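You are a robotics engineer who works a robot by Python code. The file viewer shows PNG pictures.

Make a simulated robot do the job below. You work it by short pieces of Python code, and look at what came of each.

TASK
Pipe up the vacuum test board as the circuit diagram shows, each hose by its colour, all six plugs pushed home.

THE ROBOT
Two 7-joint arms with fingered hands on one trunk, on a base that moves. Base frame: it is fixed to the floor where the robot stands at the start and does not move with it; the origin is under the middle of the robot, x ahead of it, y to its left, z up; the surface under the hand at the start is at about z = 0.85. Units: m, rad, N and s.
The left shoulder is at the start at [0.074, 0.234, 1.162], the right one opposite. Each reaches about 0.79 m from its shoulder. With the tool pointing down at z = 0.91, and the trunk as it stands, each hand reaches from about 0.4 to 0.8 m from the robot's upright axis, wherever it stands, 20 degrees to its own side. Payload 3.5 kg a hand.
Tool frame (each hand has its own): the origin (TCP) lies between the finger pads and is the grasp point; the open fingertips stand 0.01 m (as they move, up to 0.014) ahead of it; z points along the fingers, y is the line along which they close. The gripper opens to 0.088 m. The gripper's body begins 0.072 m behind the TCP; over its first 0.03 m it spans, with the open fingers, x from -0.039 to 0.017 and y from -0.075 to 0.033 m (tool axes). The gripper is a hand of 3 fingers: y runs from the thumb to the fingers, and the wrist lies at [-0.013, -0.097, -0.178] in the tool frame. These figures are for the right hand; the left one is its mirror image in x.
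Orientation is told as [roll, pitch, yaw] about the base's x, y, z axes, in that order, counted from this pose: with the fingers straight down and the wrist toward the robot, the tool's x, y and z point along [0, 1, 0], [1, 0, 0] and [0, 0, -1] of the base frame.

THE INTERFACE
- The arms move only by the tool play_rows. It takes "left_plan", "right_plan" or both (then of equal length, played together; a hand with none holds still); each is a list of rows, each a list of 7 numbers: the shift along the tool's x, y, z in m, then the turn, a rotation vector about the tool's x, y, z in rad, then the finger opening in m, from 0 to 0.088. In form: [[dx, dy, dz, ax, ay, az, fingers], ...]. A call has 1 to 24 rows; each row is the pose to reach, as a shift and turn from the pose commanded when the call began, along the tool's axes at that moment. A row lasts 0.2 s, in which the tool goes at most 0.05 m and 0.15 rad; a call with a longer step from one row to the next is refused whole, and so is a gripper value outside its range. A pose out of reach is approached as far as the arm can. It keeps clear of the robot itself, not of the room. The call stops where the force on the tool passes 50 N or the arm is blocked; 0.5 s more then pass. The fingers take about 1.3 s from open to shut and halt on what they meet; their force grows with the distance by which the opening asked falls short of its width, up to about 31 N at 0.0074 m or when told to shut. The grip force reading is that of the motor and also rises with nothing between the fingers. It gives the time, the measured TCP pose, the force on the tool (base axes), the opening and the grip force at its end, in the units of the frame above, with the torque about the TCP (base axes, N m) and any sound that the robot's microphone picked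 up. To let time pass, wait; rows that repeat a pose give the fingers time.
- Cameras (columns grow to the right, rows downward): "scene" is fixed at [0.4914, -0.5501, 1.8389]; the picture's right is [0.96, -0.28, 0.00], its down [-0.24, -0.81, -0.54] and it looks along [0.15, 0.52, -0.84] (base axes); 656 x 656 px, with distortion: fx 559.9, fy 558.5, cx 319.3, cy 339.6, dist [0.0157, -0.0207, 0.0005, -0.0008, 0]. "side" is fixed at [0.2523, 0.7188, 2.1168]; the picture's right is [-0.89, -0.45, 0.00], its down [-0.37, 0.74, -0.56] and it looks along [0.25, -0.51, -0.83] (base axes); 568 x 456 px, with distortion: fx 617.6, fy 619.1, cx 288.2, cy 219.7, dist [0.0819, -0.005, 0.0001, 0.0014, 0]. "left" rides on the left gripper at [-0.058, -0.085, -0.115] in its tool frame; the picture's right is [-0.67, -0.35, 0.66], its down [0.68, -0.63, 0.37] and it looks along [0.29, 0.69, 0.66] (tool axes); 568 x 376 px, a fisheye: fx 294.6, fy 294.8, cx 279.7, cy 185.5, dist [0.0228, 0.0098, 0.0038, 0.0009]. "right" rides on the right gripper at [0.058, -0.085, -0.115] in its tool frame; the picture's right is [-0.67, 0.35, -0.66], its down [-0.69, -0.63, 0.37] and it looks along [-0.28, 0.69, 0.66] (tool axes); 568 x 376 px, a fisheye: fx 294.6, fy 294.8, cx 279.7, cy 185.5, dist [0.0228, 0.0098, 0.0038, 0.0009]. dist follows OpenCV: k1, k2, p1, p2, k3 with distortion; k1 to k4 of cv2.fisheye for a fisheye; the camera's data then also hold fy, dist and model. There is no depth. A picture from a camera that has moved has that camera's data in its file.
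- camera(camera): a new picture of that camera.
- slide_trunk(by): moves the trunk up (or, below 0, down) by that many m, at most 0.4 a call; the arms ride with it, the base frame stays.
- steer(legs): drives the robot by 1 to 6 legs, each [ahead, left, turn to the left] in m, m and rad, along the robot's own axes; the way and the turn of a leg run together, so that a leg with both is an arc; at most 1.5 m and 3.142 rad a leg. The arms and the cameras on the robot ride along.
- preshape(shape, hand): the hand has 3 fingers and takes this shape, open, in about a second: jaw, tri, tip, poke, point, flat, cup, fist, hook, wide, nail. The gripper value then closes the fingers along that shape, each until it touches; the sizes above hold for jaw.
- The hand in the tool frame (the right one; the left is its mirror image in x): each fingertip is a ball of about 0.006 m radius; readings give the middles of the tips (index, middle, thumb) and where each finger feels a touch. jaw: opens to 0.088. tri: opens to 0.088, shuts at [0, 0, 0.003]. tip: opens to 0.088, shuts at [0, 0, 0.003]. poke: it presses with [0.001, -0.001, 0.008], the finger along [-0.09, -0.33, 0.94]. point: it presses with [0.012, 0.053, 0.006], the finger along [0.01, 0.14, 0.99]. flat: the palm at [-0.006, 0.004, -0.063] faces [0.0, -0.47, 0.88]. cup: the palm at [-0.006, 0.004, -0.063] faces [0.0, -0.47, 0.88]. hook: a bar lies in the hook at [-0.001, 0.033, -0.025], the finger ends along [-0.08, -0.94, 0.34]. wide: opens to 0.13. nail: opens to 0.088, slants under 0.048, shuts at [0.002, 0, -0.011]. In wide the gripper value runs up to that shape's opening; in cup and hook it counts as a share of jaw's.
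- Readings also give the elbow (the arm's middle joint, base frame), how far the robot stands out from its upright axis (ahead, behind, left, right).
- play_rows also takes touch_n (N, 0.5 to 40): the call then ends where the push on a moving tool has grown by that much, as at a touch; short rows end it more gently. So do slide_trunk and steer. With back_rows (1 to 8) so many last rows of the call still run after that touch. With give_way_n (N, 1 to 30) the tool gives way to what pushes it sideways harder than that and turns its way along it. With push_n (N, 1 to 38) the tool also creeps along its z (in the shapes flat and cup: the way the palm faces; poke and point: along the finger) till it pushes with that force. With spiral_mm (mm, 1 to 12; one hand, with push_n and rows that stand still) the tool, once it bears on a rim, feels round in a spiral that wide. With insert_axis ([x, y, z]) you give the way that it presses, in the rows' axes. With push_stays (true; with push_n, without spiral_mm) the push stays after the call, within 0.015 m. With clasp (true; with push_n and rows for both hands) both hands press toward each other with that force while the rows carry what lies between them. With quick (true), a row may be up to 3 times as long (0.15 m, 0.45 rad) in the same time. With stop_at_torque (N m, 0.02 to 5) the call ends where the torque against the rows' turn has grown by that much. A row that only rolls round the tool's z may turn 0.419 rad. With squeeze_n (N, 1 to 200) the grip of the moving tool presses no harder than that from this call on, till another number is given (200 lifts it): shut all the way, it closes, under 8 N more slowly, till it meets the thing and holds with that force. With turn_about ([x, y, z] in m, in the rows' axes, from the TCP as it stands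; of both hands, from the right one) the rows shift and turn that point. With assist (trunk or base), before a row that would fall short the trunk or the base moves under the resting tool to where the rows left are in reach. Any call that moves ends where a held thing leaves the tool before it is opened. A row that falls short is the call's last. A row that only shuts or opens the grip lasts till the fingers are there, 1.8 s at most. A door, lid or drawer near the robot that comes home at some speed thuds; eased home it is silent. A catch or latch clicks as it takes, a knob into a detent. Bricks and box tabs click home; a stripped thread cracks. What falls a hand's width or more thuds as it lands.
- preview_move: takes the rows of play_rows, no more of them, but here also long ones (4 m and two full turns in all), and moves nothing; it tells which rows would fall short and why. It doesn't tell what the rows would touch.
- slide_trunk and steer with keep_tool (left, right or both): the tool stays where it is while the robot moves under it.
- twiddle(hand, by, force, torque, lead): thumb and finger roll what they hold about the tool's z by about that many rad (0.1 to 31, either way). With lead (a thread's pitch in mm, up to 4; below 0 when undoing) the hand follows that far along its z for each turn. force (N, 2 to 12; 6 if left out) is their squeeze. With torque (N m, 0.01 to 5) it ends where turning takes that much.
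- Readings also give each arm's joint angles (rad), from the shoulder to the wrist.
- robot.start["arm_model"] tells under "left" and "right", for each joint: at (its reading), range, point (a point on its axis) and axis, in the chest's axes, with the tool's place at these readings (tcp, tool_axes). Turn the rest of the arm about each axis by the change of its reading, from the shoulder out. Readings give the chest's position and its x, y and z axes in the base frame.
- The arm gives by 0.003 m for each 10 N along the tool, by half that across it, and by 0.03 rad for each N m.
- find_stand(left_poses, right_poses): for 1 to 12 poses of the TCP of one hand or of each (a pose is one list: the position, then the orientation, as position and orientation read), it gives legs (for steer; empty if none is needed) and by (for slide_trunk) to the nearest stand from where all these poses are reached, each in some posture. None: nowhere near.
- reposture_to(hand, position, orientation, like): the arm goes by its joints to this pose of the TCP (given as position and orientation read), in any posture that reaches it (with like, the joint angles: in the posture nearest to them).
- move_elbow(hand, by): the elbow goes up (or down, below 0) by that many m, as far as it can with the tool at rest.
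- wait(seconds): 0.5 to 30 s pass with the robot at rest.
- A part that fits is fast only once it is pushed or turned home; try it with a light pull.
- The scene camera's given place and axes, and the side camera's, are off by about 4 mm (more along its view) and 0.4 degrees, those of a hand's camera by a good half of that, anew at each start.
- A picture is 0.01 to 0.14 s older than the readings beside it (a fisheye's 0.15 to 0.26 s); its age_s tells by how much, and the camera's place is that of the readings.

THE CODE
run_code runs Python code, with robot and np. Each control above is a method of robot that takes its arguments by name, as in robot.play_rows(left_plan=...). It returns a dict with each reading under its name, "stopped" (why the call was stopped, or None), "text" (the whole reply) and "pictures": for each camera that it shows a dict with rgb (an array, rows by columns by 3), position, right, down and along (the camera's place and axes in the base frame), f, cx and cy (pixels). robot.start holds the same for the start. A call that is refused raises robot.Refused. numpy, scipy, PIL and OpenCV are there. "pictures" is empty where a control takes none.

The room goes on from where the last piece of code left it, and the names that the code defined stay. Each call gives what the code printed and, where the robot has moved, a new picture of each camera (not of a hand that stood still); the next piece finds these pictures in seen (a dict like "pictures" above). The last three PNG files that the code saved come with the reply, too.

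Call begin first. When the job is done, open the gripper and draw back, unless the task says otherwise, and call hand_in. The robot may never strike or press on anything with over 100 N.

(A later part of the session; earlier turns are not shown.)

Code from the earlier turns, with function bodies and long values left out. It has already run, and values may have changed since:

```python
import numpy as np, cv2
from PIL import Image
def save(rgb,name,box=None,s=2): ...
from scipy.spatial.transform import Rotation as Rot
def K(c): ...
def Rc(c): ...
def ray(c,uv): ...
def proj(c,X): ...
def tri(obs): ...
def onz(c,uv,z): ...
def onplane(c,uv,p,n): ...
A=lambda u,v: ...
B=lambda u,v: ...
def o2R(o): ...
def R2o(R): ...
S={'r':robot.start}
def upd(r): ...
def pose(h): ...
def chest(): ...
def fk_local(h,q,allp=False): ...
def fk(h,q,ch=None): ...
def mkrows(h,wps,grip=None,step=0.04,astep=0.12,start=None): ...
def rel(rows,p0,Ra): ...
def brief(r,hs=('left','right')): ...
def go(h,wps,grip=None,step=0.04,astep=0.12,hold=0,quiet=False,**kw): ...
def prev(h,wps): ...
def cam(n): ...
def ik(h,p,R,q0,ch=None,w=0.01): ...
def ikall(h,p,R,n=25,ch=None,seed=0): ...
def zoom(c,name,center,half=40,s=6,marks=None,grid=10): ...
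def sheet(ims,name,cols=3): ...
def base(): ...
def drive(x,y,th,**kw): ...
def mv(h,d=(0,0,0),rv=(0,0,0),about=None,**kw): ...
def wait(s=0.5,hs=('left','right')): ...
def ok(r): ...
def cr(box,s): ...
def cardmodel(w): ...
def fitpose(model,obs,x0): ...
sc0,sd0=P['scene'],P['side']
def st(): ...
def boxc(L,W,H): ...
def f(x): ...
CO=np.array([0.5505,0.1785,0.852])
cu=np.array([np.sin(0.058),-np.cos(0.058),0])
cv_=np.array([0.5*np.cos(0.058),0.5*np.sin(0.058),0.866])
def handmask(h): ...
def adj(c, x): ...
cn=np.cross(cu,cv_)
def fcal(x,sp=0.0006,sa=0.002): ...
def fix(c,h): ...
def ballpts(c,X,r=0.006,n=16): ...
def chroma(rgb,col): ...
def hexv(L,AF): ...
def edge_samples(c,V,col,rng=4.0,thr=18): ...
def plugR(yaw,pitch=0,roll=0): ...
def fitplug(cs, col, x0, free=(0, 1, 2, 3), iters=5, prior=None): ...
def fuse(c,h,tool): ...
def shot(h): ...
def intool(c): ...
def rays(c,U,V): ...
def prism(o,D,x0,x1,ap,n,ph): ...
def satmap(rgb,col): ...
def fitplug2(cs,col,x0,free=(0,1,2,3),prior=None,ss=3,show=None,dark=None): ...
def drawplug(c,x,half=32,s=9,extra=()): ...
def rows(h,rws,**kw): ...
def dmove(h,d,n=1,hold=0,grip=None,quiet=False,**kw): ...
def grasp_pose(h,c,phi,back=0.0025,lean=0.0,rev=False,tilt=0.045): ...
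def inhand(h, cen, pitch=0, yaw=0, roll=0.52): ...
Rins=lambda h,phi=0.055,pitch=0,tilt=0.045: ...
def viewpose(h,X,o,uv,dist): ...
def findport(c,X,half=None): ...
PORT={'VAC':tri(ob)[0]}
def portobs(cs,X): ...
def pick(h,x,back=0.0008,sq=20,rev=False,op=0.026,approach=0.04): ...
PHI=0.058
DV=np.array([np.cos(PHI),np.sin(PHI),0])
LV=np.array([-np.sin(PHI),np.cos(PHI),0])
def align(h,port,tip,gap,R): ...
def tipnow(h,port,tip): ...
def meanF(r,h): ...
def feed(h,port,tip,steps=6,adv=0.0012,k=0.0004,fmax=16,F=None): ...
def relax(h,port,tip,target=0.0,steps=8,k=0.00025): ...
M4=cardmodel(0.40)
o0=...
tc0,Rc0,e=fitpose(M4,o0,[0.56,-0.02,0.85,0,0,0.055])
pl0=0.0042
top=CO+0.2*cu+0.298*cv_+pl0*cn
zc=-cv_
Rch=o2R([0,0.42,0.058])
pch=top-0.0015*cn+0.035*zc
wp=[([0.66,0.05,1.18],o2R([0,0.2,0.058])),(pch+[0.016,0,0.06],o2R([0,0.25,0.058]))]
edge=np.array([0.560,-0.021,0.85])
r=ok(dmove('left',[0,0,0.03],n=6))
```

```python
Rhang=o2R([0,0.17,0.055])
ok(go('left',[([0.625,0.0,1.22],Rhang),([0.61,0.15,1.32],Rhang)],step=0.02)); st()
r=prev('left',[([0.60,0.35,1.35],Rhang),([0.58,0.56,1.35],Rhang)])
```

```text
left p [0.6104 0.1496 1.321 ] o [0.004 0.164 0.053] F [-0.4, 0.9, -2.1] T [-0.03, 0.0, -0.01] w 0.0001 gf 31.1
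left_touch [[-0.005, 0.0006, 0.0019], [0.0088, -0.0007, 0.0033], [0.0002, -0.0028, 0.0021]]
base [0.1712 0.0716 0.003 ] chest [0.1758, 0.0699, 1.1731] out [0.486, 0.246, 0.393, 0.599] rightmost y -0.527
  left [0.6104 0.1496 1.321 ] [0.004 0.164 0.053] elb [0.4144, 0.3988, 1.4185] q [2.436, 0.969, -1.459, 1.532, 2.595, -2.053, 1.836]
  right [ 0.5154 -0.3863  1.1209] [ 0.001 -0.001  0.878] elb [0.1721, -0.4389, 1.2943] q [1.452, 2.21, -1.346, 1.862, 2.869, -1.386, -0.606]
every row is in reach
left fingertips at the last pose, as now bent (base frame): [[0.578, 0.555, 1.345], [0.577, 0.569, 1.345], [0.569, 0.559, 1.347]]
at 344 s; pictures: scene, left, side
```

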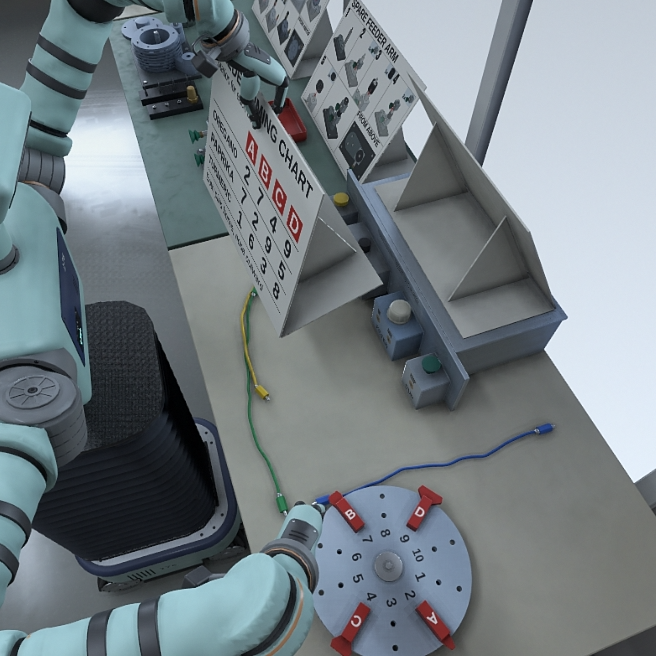

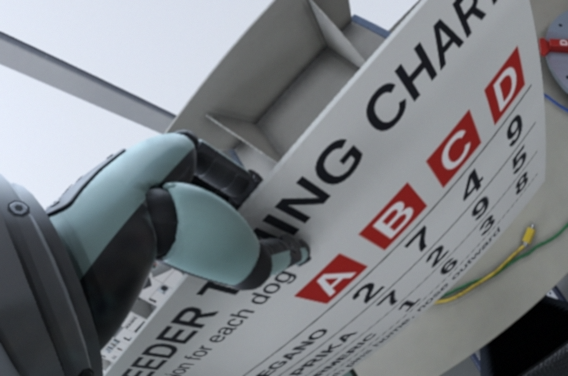

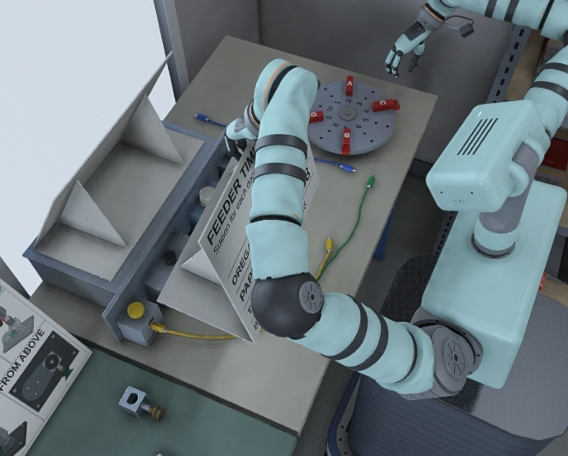

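```python
ok(go('left',[([0.60,0.35,1.35],Rhang),([0.57,0.56,1.35],Rhang)],step=0.02)); st()
Lhold=shot('left')
ok(drive(0.15,0.13,0.06)); st()
for m,q,e in ikall('right',[0.62,-0.12,1.06],o2R([0,0,0.9]),n=16)[:7]: print('  ',round(m,2),q,e)
```

```text
left p [0.565  0.5604 1.3497] o [-0.002  0.166  0.064] F [-0.4, 0.1, -2.6] T [0.02, 0.0, -0.01] w 0.0001 gf 31.0
left_touch [[-0.0053, 0.0007, 0.002], [0.0095, -0.0017, 0.0016], [-0.0003, -0.0031, 0.0022]]
base [0.1712 0.0716 0.003 ] chest [0.1742, 0.0718, 1.1745] out [0.444, 0.246, 0.566, 0.598] rightmost y -0.526
  left [0.565  0.5604 1.3497] [-0.002  0.166  0.064] elb [0.3, 0.5658, 1.3307] q [2.283, 1.707, -1.367, 1.262, 2.655, -2.429, 1.073]
  right [ 0.5141 -0.3855  1.1212] [0.001 0.001 0.878] elb [0.1766, -0.4406, 1.2915] q [1.45, 2.206, -1.349, 1.861, 2.868, -1.382, -0.607]
base [0.1479, 0.1306, 0.053] None chest [0.1513, 0.1356, 1.1756]
base [0.1479 0.1306 0.053 ] chest [0.1513, 0.1356, 1.1756] out [0.443, 0.235, 0.57, 0.594] rightmost y -0.463
  left [0.5168 0.6444 1.3479] [-0.005  0.166  0.118] elb [0.2527, 0.633, 1.3309] q [2.283, 1.707, -1.367, 1.262, 2.653, -2.429, 1.072]
  right [ 0.5175 -0.3047  1.1232] [-0.002  0.     0.933] elb [0.1814, -0.3792, 1.2939] q [1.45, 2.206, -1.349, 1.861, 2.866, -1.382, -0.607]
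   0.56 [ 0.6656  1.0127  0.0102  1.9557  2.0798 -1.9735  0.4914] [ 0.3779 -0.3283  1.0638]
   0.55 [ 0.7815  1.4218 -0.3897  1.9636  2.1037 -1.3944  0.2412] [ 0.3477 -0.3718  1.1668]
   0.41 [ 1.799   1.6723 -1.6981  1.9952 -1.345   0.8725  2.5965] [ 0.3334 -0.3599  1.2863]
   0.28 [ 2.1567 -0.1233  2.1282  1.9868 -0.4805 -2.2342 -1.3941] [0.4677 0.0614 1.281 ]
   0.03 [ 1.8855 -0.2313  1.8004  1.9942  0.7951  2.8323 -0.2017] [0.4783 0.0665 1.2036]
   0.03 [ 1.8855 -0.2313  1.8004  1.9941  0.1909 -2.8323 -0.8059] [0.4783 0.0665 1.2036]
at 351 s; pictures: scene, right, left, side
```

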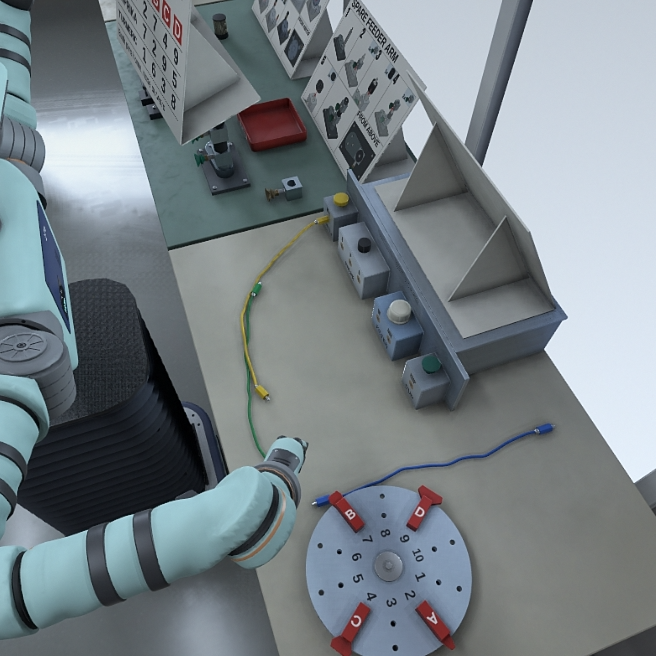

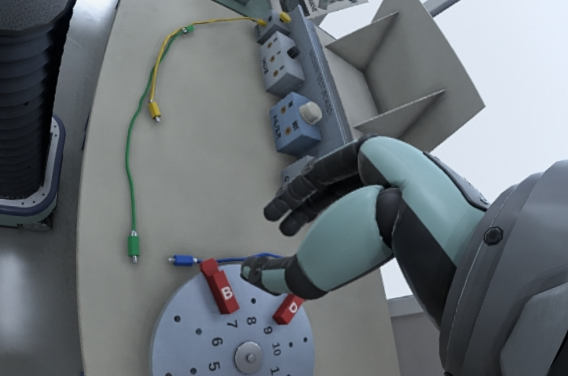

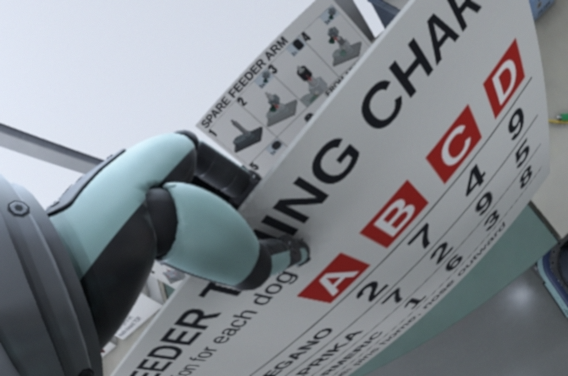

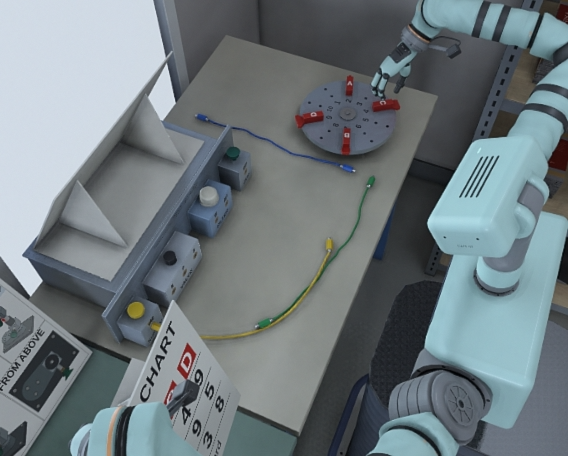

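```python
RV=[]
VP=[([0.68,-0.19,0.96],[0,0,0.7]),([0.70,-0.17,0.93],[0,-0.1,0.2]),([0.75,-0.20,0.96],[0,0,1.0]),([0.71,-0.06,0.94],[0,-0.1,0.3]),([0.745,-0.07,0.97],[0,0,1.0]),([0.70,0.0,0.96],[0,-0.3,0.3]),([0.70,0.09,0.94],[0,-0.1,0.45]),([0.73,0.08,0.97],[0,0,1.0])]
r=prev('right',[([0.60,-0.22,1.04],o2R([0,0,0.8]))]+[(p,o2R(o)) for p,o in VP[:6]])
ok(go('right',([0.60,-0.22,1.04],o2R([0,0,0.8])),quiet=True))
for p,o in VP:
    r=ok(go('right',(p,o2R(o)),step=0.03,hold=1,quiet=True)); print(r['right_elbow'],pose('right')[0]-p,r['right_joint angles']); RV.append(shot('right'))
sheet([Image.fromarray(c['rgb']) for c in RV],'a.png',3)
```

```text
every row is in reach
right fingertips at the last pose, as now bent (base frame): [[0.718, 0.007, 0.96], [0.722, -0.006, 0.961], [0.684, -0.008, 0.951]]
[0.3618, -0.3709, 1.2259] [-0.0003  0.001  -0.0037] [1.276, 1.562, -1.391, 1.745, 2.084, -0.719, -0.14]
[0.3776, -0.3619, 1.2077] [ 0.0021 -0.0004  0.0003] [1.272, 1.485, -1.464, 1.899, 1.084, -0.709, 1.178]
[0.4281, -0.3274, 1.1905] [-0.0013 -0.0002  0.0017] [1.297, 1.279, -1.309, 1.197, 2.525, -1.115, -0.675]
[0.4387, -0.3141, 1.2155] [ 0.0013  0.     -0.001 ] [1.468, 1.255, -1.592, 1.904, 1.049, -0.829, 1.379]
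[0.4525, -0.2994, 1.2126] [-0.0009  0.0002 -0.0001] [1.468, 1.169, -1.461, 1.435, 2.271, -0.883, -0.335]
[0.4495, -0.3048, 1.195] [-0.0004 -0.0004  0.0006] [1.41, 1.182, -1.499, 2.072, 0.721, -1.051, 1.766]
[0.5015, -0.2261, 1.2021] [0.0016 0.0012 0.0014] [1.573, 0.901, -1.583, 1.822, 1.08, -0.976, 1.499]
[0.4997, -0.2216, 1.2122] [-0.0007 -0.0001 -0.0015] [1.606, 0.902, -1.531, 1.501, 1.939, -0.792, 0.145]
at 366 s; pictures: scene, right, left, side, a.png
```

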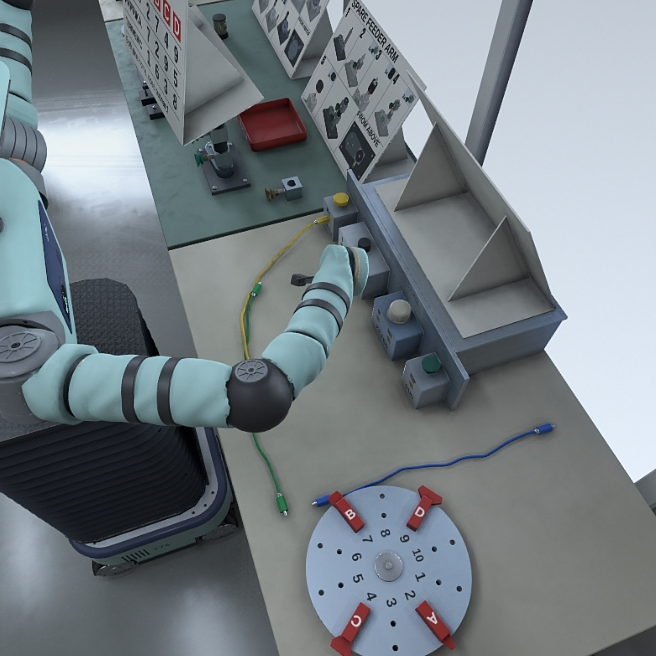

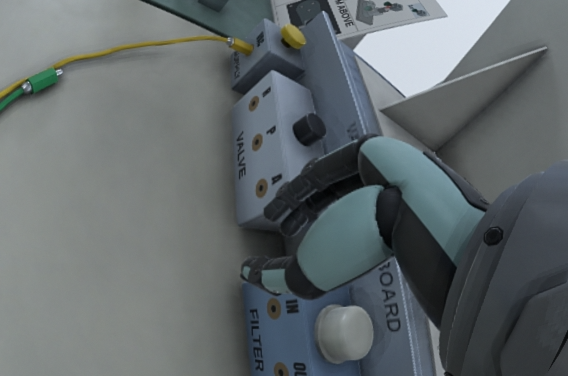

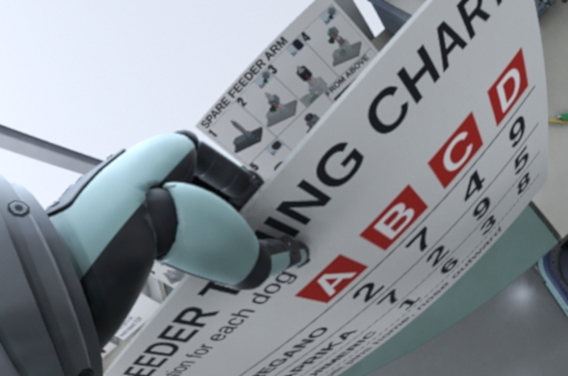

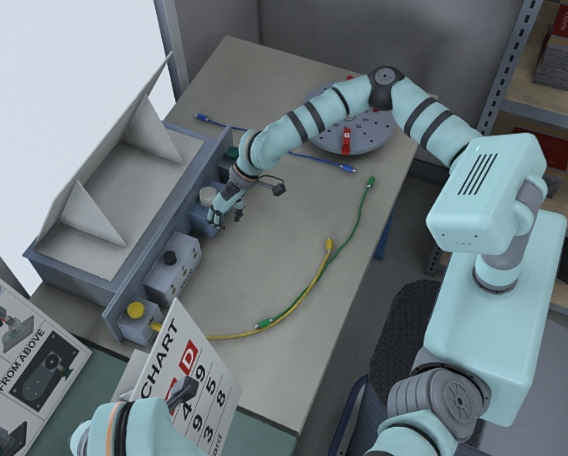

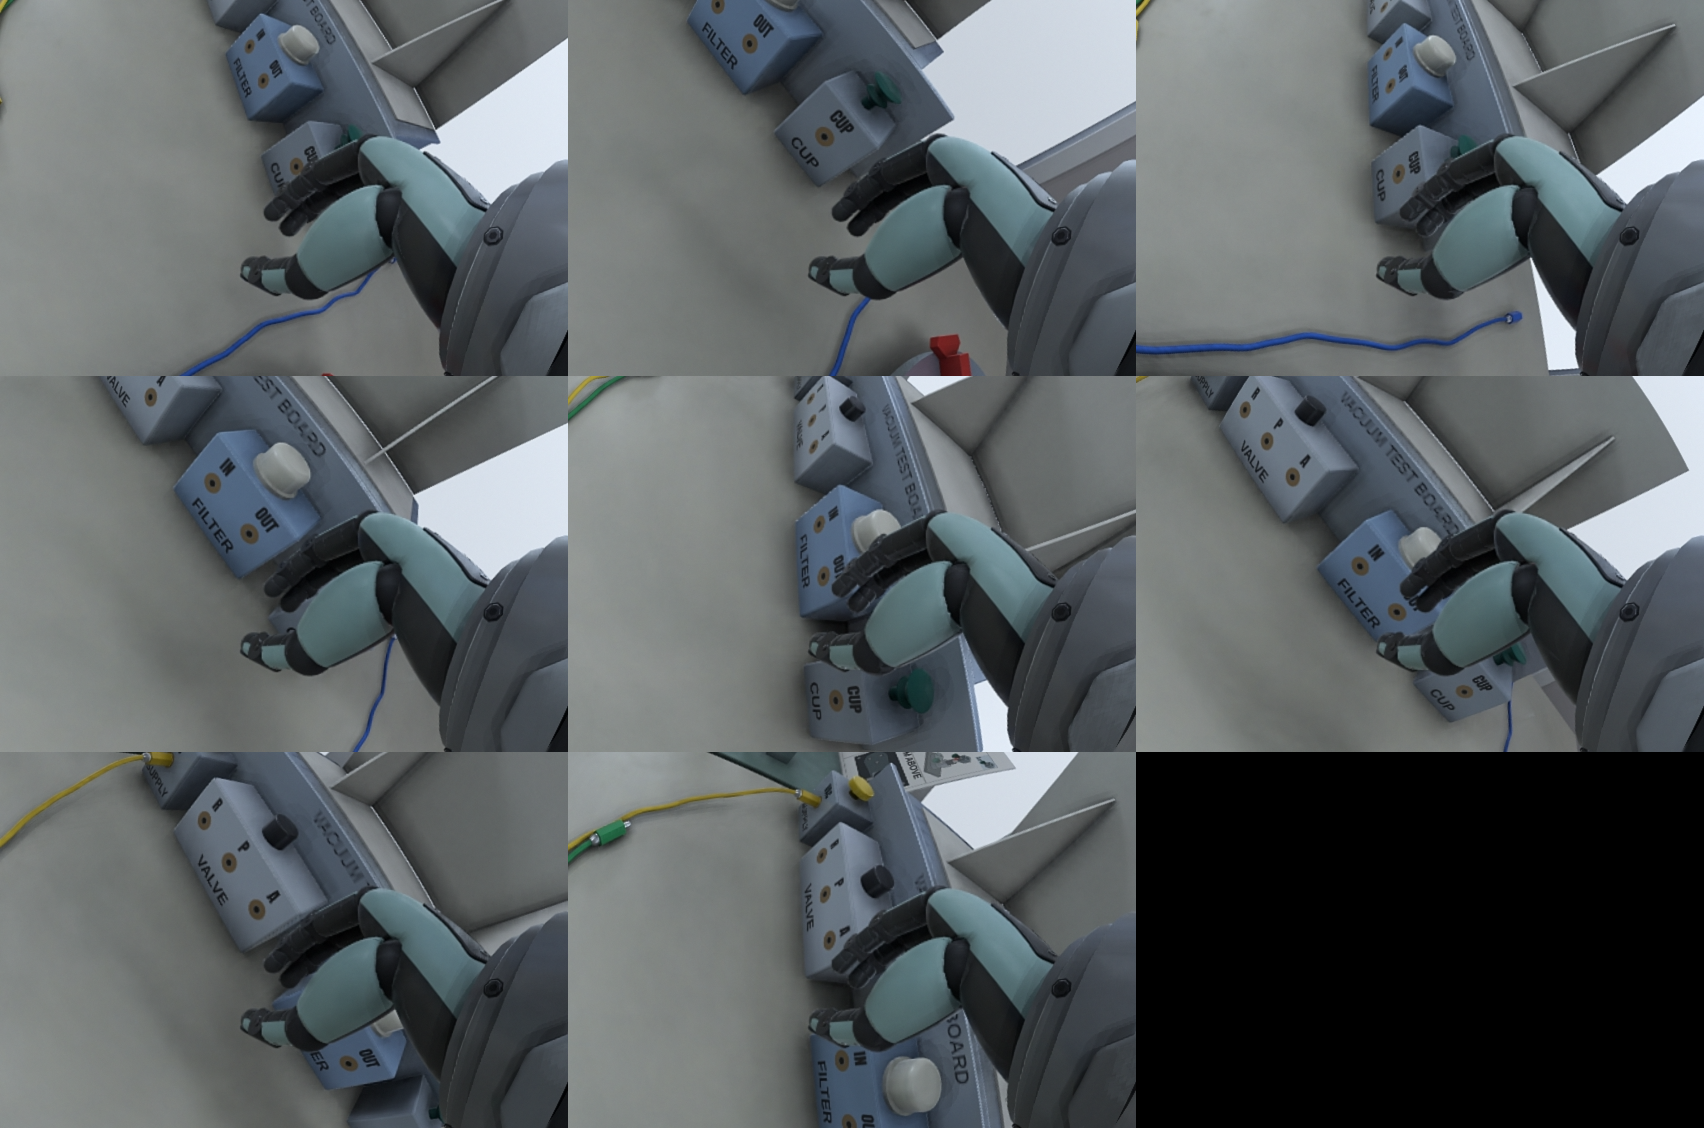

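```python
PL_=dict(PORT)
for n,X in (('R',PORT['R']),('P',PORT['P']),('A',PORT['A']),('IN',[0.792,0.043,0.895]),('OUT',[0.795,-0.007,0.895]),('CUP',[0.80,-0.114,0.895])):
    for it in range(2):
        ob=portobs(RV,X); X,e=tri(ob)
        if max(e)>0.0025: ob=[o for o,ee in zip(ob,e) if ee<0.0025] if sum(np.array(e)<0.0025)>=3 else ob; X,e=tri(ob)
    print(n,X,np.round(np.array(e)*1000,1)); PORT[n]=X
def chartcreep(c=None):
    c=c or cam('left'); a=cv2.cvtColor(Lhold['rgb'],cv2.COLOR_RGB2GRAY); b=cv2.cvtColor(c['rgb'],cv2.COLOR_RGB2GRAY); out=[]
    for (u,v) in ((335,278),(393,215),(455,148),(505,80),(340,165)):
        res=cv2.matchTemplate(b[v-45:v+45,u-45:u+45],a[v-20:v+20,u-20:u+20],cv2.TM_CCOEFF_NORMED); j,k=np.unravel_index(res.argmax(),res.shape); out.append((int(k-25),int(j-25)))
    print('chart shift px',out,S['r']['left_fingertips'],S['r']['left_position'])
chartcreep()
```

```text
R [0.7781 0.2519 0.8955] [0.2 1.4 0.8 0.8]
P [0.7809 0.2018 0.8957] [0.2 1.3 0.8 0.9]
A [0.7843 0.1521 0.8951] [1.2 0.7 0.9 0.9 1.3]
IN [0.79   0.0441 0.8954] [0.5 0.4 0.7 1.  0.6]
OUT [ 0.7933 -0.0102  0.8958] [0.2 2.3 0.1 0.9 1.3 1.  0.2]
CUP [ 0.7994 -0.1178  0.8959] [0.8 0.6 0.9]
chart shift px [(1, 0), (1, 1), (3, 1), (5, 0), (1, 3)] [[-0.0044, 0.0032, 0.0028], [0.0092, 0.0017, 0.0027], [0.0004, -0.0057, 0.0018]] [0.5166, 0.6407, 1.3497]
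at 366 s; pictures: none, as the robot has not moved
```

```python
def guess(c,uv_c,uv_tip):
    a=onz(c,uv_c,0.857); b=onz(c,uv_tip,0.857); return np.r_[a,np.arctan2(*(b-a)[1::-1])]
def lookplug(h,x0,col,rev=False,name='a.png',via=None):
    pg,Rg=grasp_pose(h,[x0[0],x0[1],0.857],x0[3],rev=rev); sg=1 if h=='left' else -1
    pv=pg+Rg@np.array([sg*0.022,0.012,-0.04])
    wps=(via or [])+[(pv+[0,0,0.03],Rg),(pv,Rg)]
    r=ok(go(h,wps,step=0.03,grip=0.026,hold=1,quiet=True)); print('err',pose(h)[0]-pv,Rot.from_matrix(pose(h)[1].T@Rg).as_rotvec(),r[h+'_joint angles'],r[h+'_elbow'])
    c=shot(h)
    sm=satmap(c['rgb'],col); uv=proj(c,x0[:3]); 
    b=cv2.erode((sm>0.5*np.percentile(sm[max(int(uv[1])-45,0):int(uv[1])+45,max(int(uv[0])-45,0):int(uv[0])+45],97)).astype(np.uint8),cv2.getStructuringElement(cv2.MORPH_ELLIPSE,(15,15)))
    vv,uu=np.nonzero(b); k=np.hypot(uu-uv[0],vv-uv[1])<45
    x1=np.array(x0[:4],float); x1[2]=0.857
    if k.sum()>5: x1[:3]=onz(c,(uu[k].mean(),vv[k].mean()),0.857)
    x,e=fitplug2([c],col,list(x1),free=(0,1,3),ss=2); print('plug',x[:4],round(e,3))
    sheet([drawplug(c,x,40,7),zoom(c,None,proj(c,x[:3]),140,2,grid=40)],name)
    return x,c
x0=guess(seen['scene'],(262,393),(269,401))+[0.005,0,0,0]; print(x0)
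pg,Rg=grasp_pose('right',x0[:3],x0[3]); prev('right',[([0.62,0.02,0.98],o2R([0,0,0.7])),(pg+[0,0,0.05],Rg),(pg,Rg)])
YB,c=lookplug('right',x0,'y',via=[([0.62,0.02,0.98],o2R([0,0,0.7]))])
```

```text
[ 0.5309 -0.0373  0.857  -1.1619]
every row is in reach
right fingertips at the last pose, as now bent (base frame): [[0.543, -0.021, 0.857], [0.549, -0.034, 0.858], [0.51, -0.04, 0.858]]
err [-0.0027 -0.0015  0.0012] [ 0.003   0.0052 -0.0039] [1.351, 1.431, -1.696, 2.464, 0.705, -1.059, 1.758] [0.3913, -0.3542, 1.2066]
plug [ 0.5243 -0.0347  0.857  -1.1354] 0.089
at 369 s; pictures: scene, right, side, a.png
```

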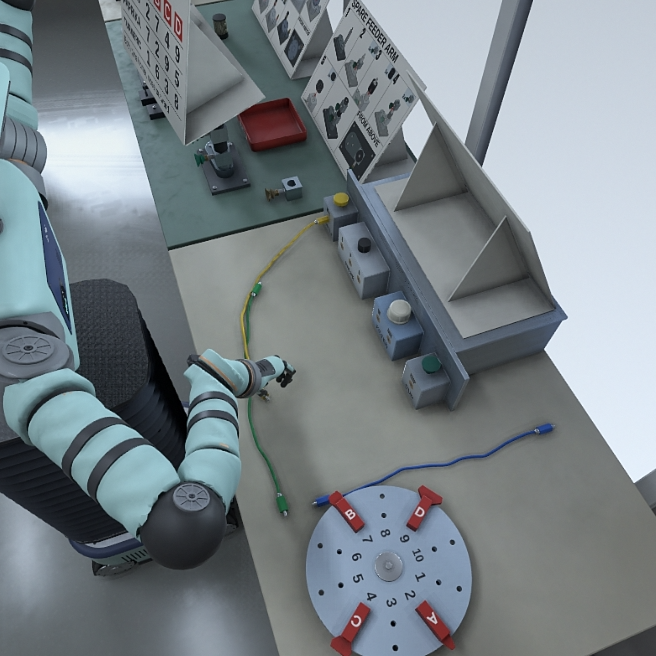

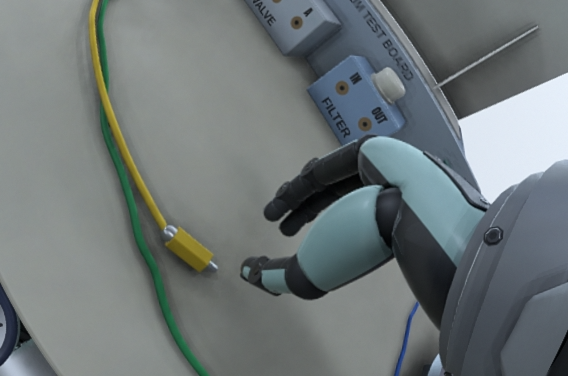

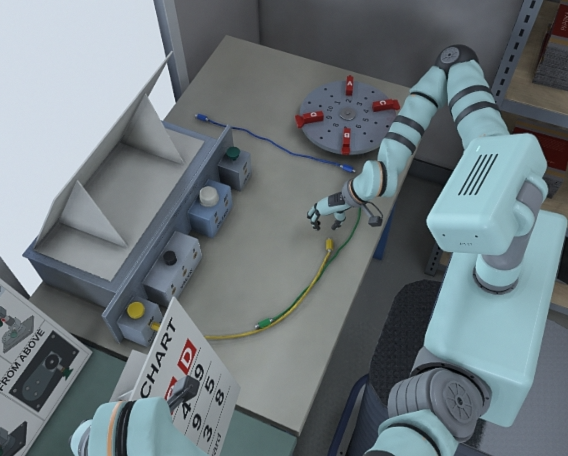

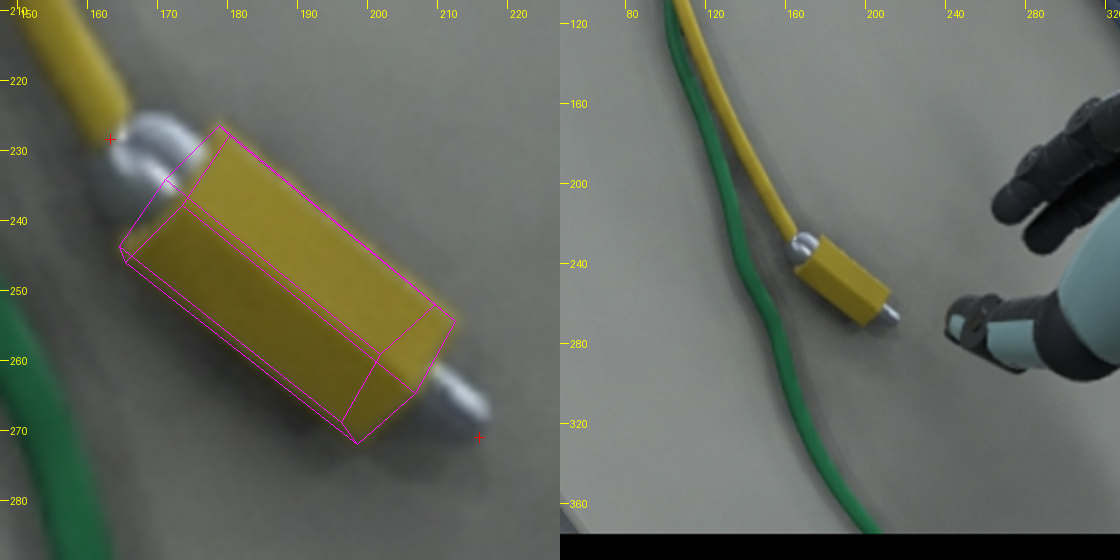

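```python
def pick(h,x,back=0.0012,sq=22,rev=False,op=0.024,approach=0.035,tilt=0.06,push=8,zc=0.857):
    pg,Rg=grasp_pose(h,[x[0],x[1],zc],x[3],back=back,rev=rev,tilt=tilt)
    ok(go(h,(pg+[0,0,approach],Rg),step=0.025,grip=op,hold=1,quiet=True))
    ok(go(h,(pg+[0,0,0.014],Rg),step=0.008,hold=1,quiet=True))
    c=shot(h); e=pg+[0,0,0.014]-c['tool'][0]; print('pre err',e)
    p,R=pose(h); d=R.T@np.r_[e[:2],0]; dz=R.T@np.array([0,0,-0.001])
    r=rows(h,[list(d)+[0,0,0,op]]+[list(d+dz*i)+[0,0,0,op] for i in range(2,22)],touch_n=3)
    print('touch z',pose(h)[0],r['stopped'] is not None,r.get(h+'_touch'))
    if pose(h)[0][2]>0.8635: print('touched too high'); return None
    return close(h,op,sq,push)
def close(h,op=0.024,sq=22,push=8):
    r=rows(h,[[0,0,0,0,0,0,op]]*4,push_n=push); print('pressed',r[h+'_force'],r.get(h+'_touch'))
    r=rows(h,[[0,0,0,0,0,0,0.0]]*6,push_n=push,squeeze_n=sq); brief(r,(h,)); print(r[h+'_fingertips'])
    return r
print('green at',onz(c,(152,265),0.853))
r=pick('right',YB,op=0.022)
ca=shot('right'); zoom(ca,'a.png',(265,240),45,8)
```

```text
green at [ 0.4999 -0.0324  0.853 ]
pre err [ 0.     -0.0003 -0.0005]
touch z [ 0.5227 -0.0315  0.8611] True [None, None, [0.0031, -0.0198, 0.0099]]
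pressed [-1.2, -1.4, 9.3] [None, None, [0.0023, -0.0201, 0.0103]]
right p [ 0.5227 -0.0292  0.86  ] o [ 0.004 -0.065  0.433] F [-2.0, -0.1, 8.8] T [-0.03, 0.05, -0.02] w 0.0083 gf 22.0
left_touch [[-0.0054, 0.0004, 0.0024], [0.0087, -0.0006, 0.0034], [0.0001, -0.0037, 0.0018]]
right_touch [[0.0048, 0.0064, 0.0039], [-0.0096, 0.0061, 0.004], [-0.0006, -0.0086, 0.0034]]
[[0.0036, 0.0097, 0.0029], [-0.0094, 0.0107, 0.0028], [-0.0014, -0.0122, 0.0027]]
at 379 s; pictures: scene, right, side, a.png
```

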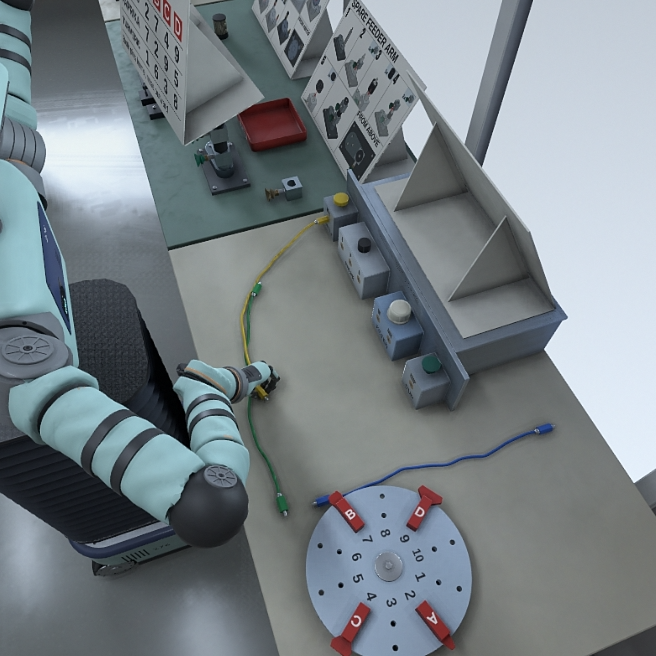

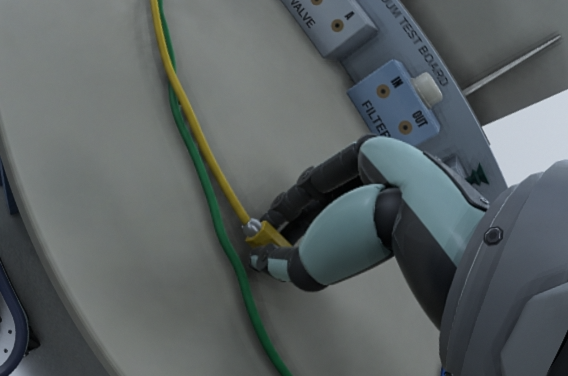

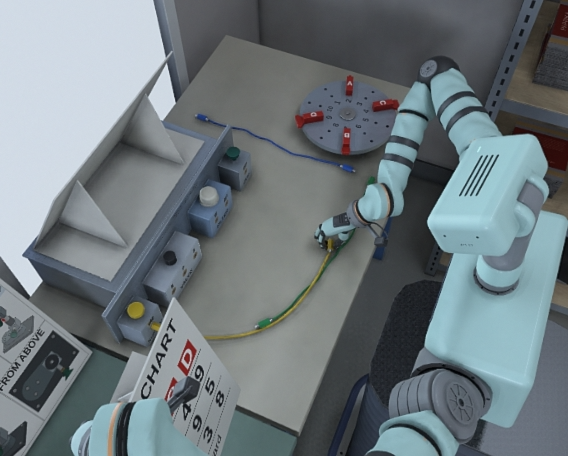

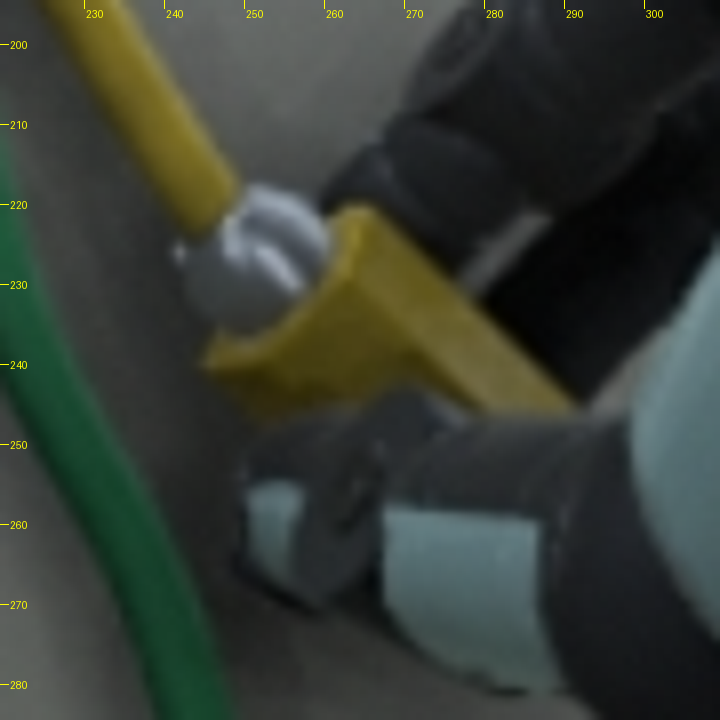

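```python
def est_tip(h,c,fer,edge=None):
    r=S['r']; t=r.get(h+'_touch'); tp=np.array(r[h+'_fingertips']); sg=1 if h=='left' else -1
    ymid=((tp[0,1]+tp[1,1])/2+tp[2,1])/2
    if t and all(x is not None for x in t): t=np.array(t); ymid=(ymid+((t[0,1]+t[1,1])/2+t[2,1])/2)/2
    F=onplane(intool(c),fer,[0,ymid,0],[0,1,0]); print('ferrule in tool',F)
    return F
F0=est_tip('right',ca,(251.3,227.5))
ok(dmove('right',[0,0,0.025],n=4))
RiR=grasp_pose('right',[0,0,0],PHI,tilt=0.06)[1]
tipR=F0+[-0.038,0,0]
pre=PORT['IN']-0.02*DV-RiR@tipR; print(pre,tipR)
wp=[([0.60,0.0,0.92],o2R([0,-0.06,0.95])),([0.69,0.036,0.905],RiR),(pre,RiR)]
r=prev('right',wp+[(pre+0.035*DV,RiR)])
```

```text
ferrule in tool [ 0.0114 -0.0011  0.0025]
right p [ 0.5221 -0.0298  0.8824] o [ 0.004 -0.065  0.433] F [-0.1, -0.1, -0.8] T [-0.02, 0.01, 0.01] w 0.0082 gf 22.8
left_touch [[-0.0048, 0.0001, 0.0016], [0.0088, -0.0006, 0.0039], [-0.0003, -0.0031, 0.001]]
right_touch [[0.0044, 0.0066, 0.0039], [-0.0099, 0.0061, 0.0043], [-0.0009, -0.0077, 0.0006]]
[0.7435 0.0424 0.8979] [-0.0266 -0.0011  0.0025]
every row is in reach
right fingertips at the last pose, as now bent (base frame): [[0.774, 0.054, 0.896], [0.788, 0.055, 0.896], [0.78, 0.032, 0.896]]
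at 380 s; pictures: scene, right, side
```

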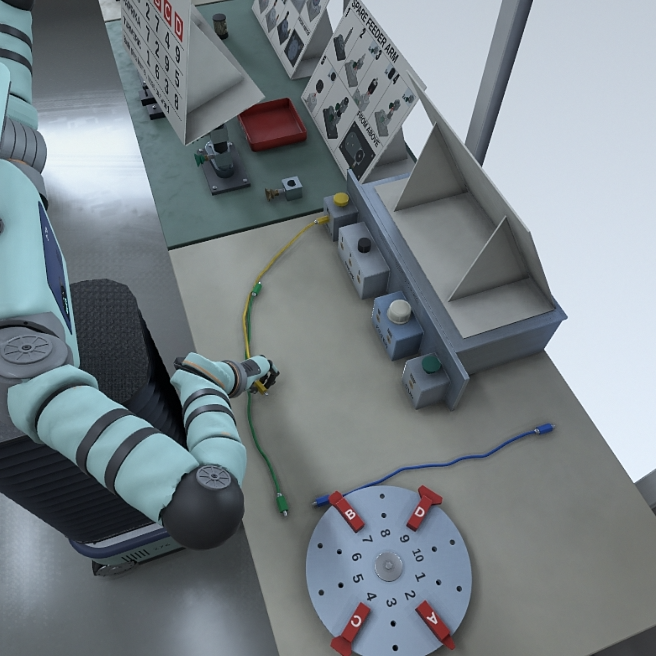

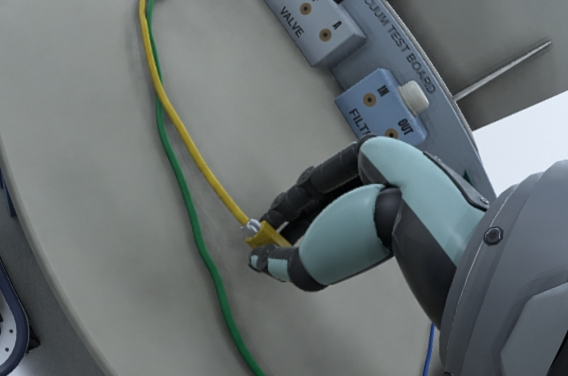

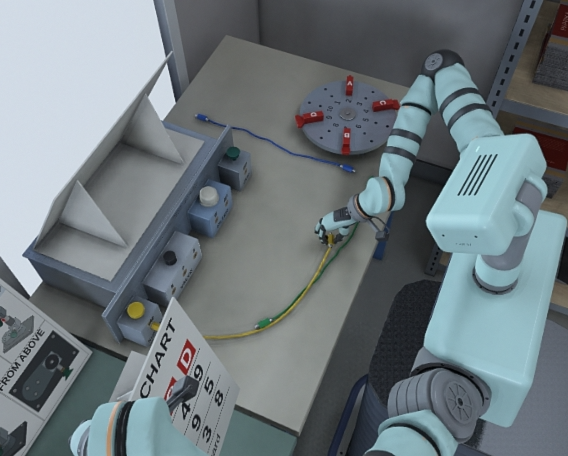

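```python
ok(go('right',wp,step=0.014,astep=0.07,hold=1)); st()
cb=shot('right'); ct=intool(cb)
def showhand(h,cs,F,name='a.png',roll=0.3):
    sg=1 if h=='left' else -1
    ims=[]
    for c in cs:
        ct=intool(c); ims.append(drawplug(ct,inhand(h,F+[sg*0.0155,0,0],roll=roll),38,8))
    sheet(ims,name)
showhand('right',[ca,cb],F0,roll=-0.3)
```

```text
right p [0.7458 0.0413 0.897 ] o [-0.004 -0.055  1.629] F [-0.7, -0.5, -0.3] T [0.0, 0.01, -0.01] w 0.0065 gf 22.3
left_touch [[-0.0045, 0.0002, 0.0014], [0.0091, -0.0016, 0.0027], [-0.0003, -0.0023, 0.0023]]
right_touch [[0.003, 0.0054, 0.0031], [-0.0097, 0.0063, 0.0035], [-0.0024, -0.0077, 0.002]]
base [0.148  0.1302 0.053 ] chest [0.157, 0.1319, 1.1752] out [0.659, 0.235, 0.568, 0.359] rightmost y -0.229
  left [0.5183 0.6404 1.3475] [-0.003  0.167  0.114] elb [0.2525, 0.6305, 1.3336] q [2.272, 1.712, -1.347, 1.269, 2.66, -2.44, 1.084]
  right [0.7458 0.0413 0.897 ] [-0.004 -0.055  1.629] elb [0.5226, -0.1401, 1.2216] q [1.78, 0.613, -2.32, 0.96, -0.099, 1.065, 1.049]
at 386 s; pictures: scene, right, side, a.png
```

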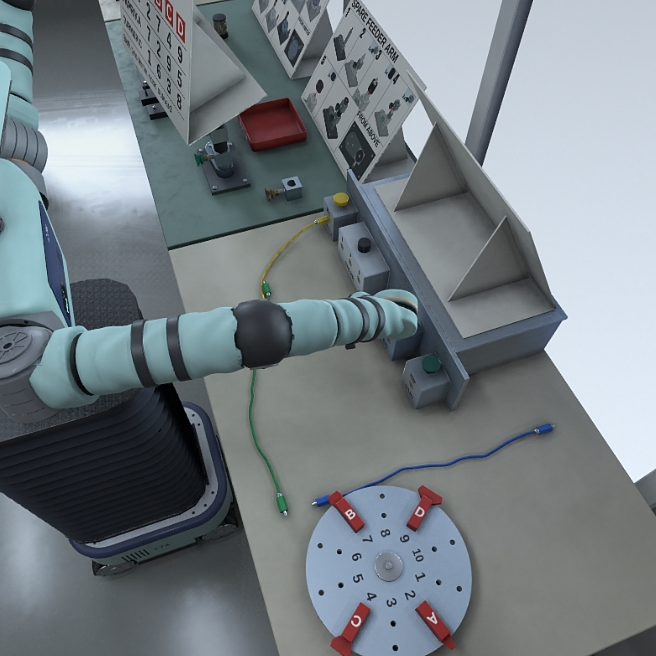

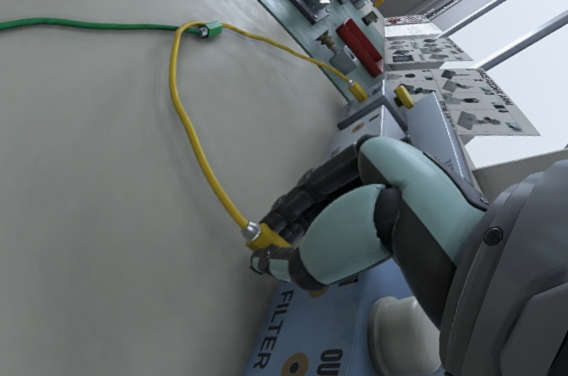

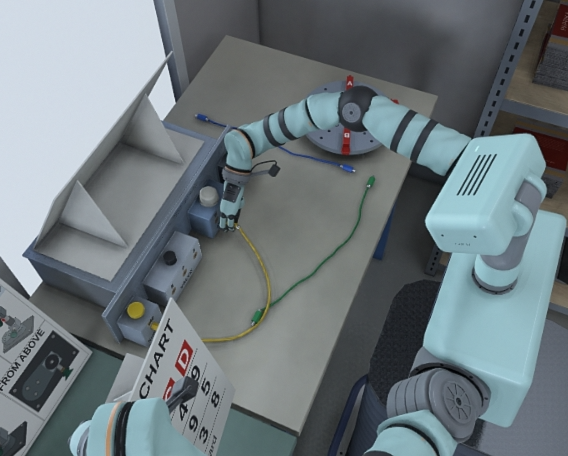

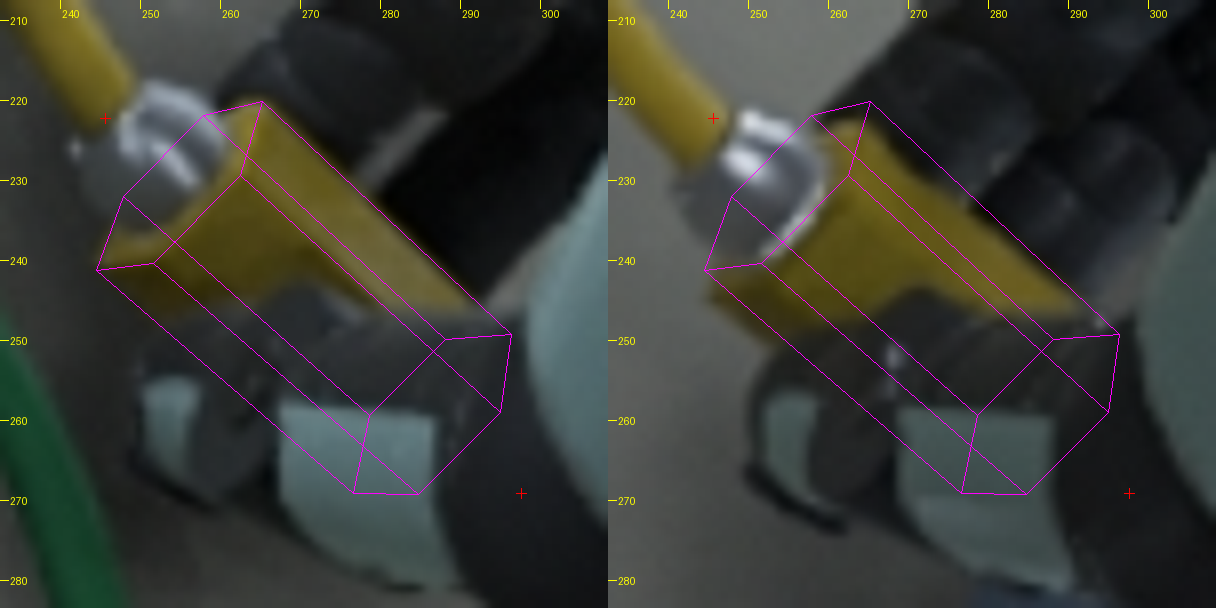

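```python
def brief(r,hs=('left','right')):
    for h in hs:
        if h+'_position' in r:
            print(h,'p',np.array(r[h+'_position']),'o',np.array(r[h+'_orientation']),'F',r[h+'_force'],'T',r[h+'_torque'],'w',r[h+'_gripper_width'],'gf',r[h+'_grip_force'],'touch',r.get(h+'_touch'))
    if r.get('stopped'): print('STOPPED:',r['stopped'][:110])
    if 'heard' in r: print('HEARD',r['heard'])
def approach(h,port,tip,R):
    align(h,port,tip,0.008,R)
    es=[]
    for i in range(2):
        c=shot(h); p,Rm=c['tool']; d=p+Rm@tip-port; es.append(d-DV*(d@DV))
        if i==0: dmove(h,DV*0.002,n=1,hold=1,quiet=True)
    e=np.mean(es,0); print('lateral err',e)
    dmove(h,-e+DV*0.001,n=1,hold=1,quiet=True); tipnow(h,port,tip)
    r=dmove(h,DV*0.013,n=13,touch_n=3.5); return tipnow(h,port,tip)
approach('right',PORT['IN'],tipR,RiR)
r=feed('right',PORT['IN'],tipR,steps=10,fmax=15)
c=shot('right'); zoom(c,'a.png',(275,255),60,7)
```

```text
align err [0.0097 0.0014 0.0003] [-0.0037  0.0038  0.0006]
lateral err [ 0.     -0.0001  0.0012]
tip rel port (depth,left,up) [-0.0062 -0.0002 -0.0001]
right p [0.7653 0.0431 0.8972] o [ 0.004 -0.06   1.631] F [-0.8, 0.6, -0.1] T [0.04, -0.02, 0.03] w 0.0065 gf 21.8 touch [[0.003, 0.0046, 0.0027], [-0.0092, 0.0063, 0.0044], [-0.0026, -0.0082, 0.002]]
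STOPPED: stopped in row 11 (right hand): the force on the tool changed by as much as was asked; the commanded pose now 
tip rel port (depth,left,up) [ 0.002   0.     -0.0005]
0 tip [ 1.8 -0.3  0.3] F [-4.2  1.   0.9] w 0.0065 tips x [0.0045, -0.0089, -0.0017] {} 
1 tip [3.2 1.5 1.2] F [-4.5  0.5  0.4] w 0.0065 tips x [0.0045, -0.0089, -0.0004] {} 
2 tip [3.5 2.  0.8] F [-5.1  0.2  0.7] w 0.0065 tips x [0.0045, -0.0103, -0.0004] {} 
3 tip [ 4.5  1.8 -0.1] F [-7.9  0.7  0.6] w 0.0065 tips x [0.0045, -0.0103, -0.0008] {} 
4 tip [6.4 2.  0.4] F [-9.2  1.2  0.1] w 0.0065 tips x [0.0045, -0.0103, 0.0001] {} 
5 tip [ 6.5  3.1 -1.2] F [-9.4  1.4  0.6] w 0.0073 tips x [0.0029, -0.0103, -0.0003] {} 
6 tip [8.9 1.6 0.2] F [-9.5 -1.   1. ] w 0.0079 tips x [0.0029, -0.0103, -0.0002] {} 
7 tip [9.4 2.5 1.1] F [-9.2 -1.7 -0. ] w 0.0083 tips x [0.0038, -0.0103, -0.001] {} 
8 tip [10.3  1.4 -0.3] F [-11.   -0.8  -0. ] w 0.0084 tips x [0.0038, -0.0103, -0.001] {'heard': 'snap'}
at 400 s; pictures: scene, right, side, a.png
```

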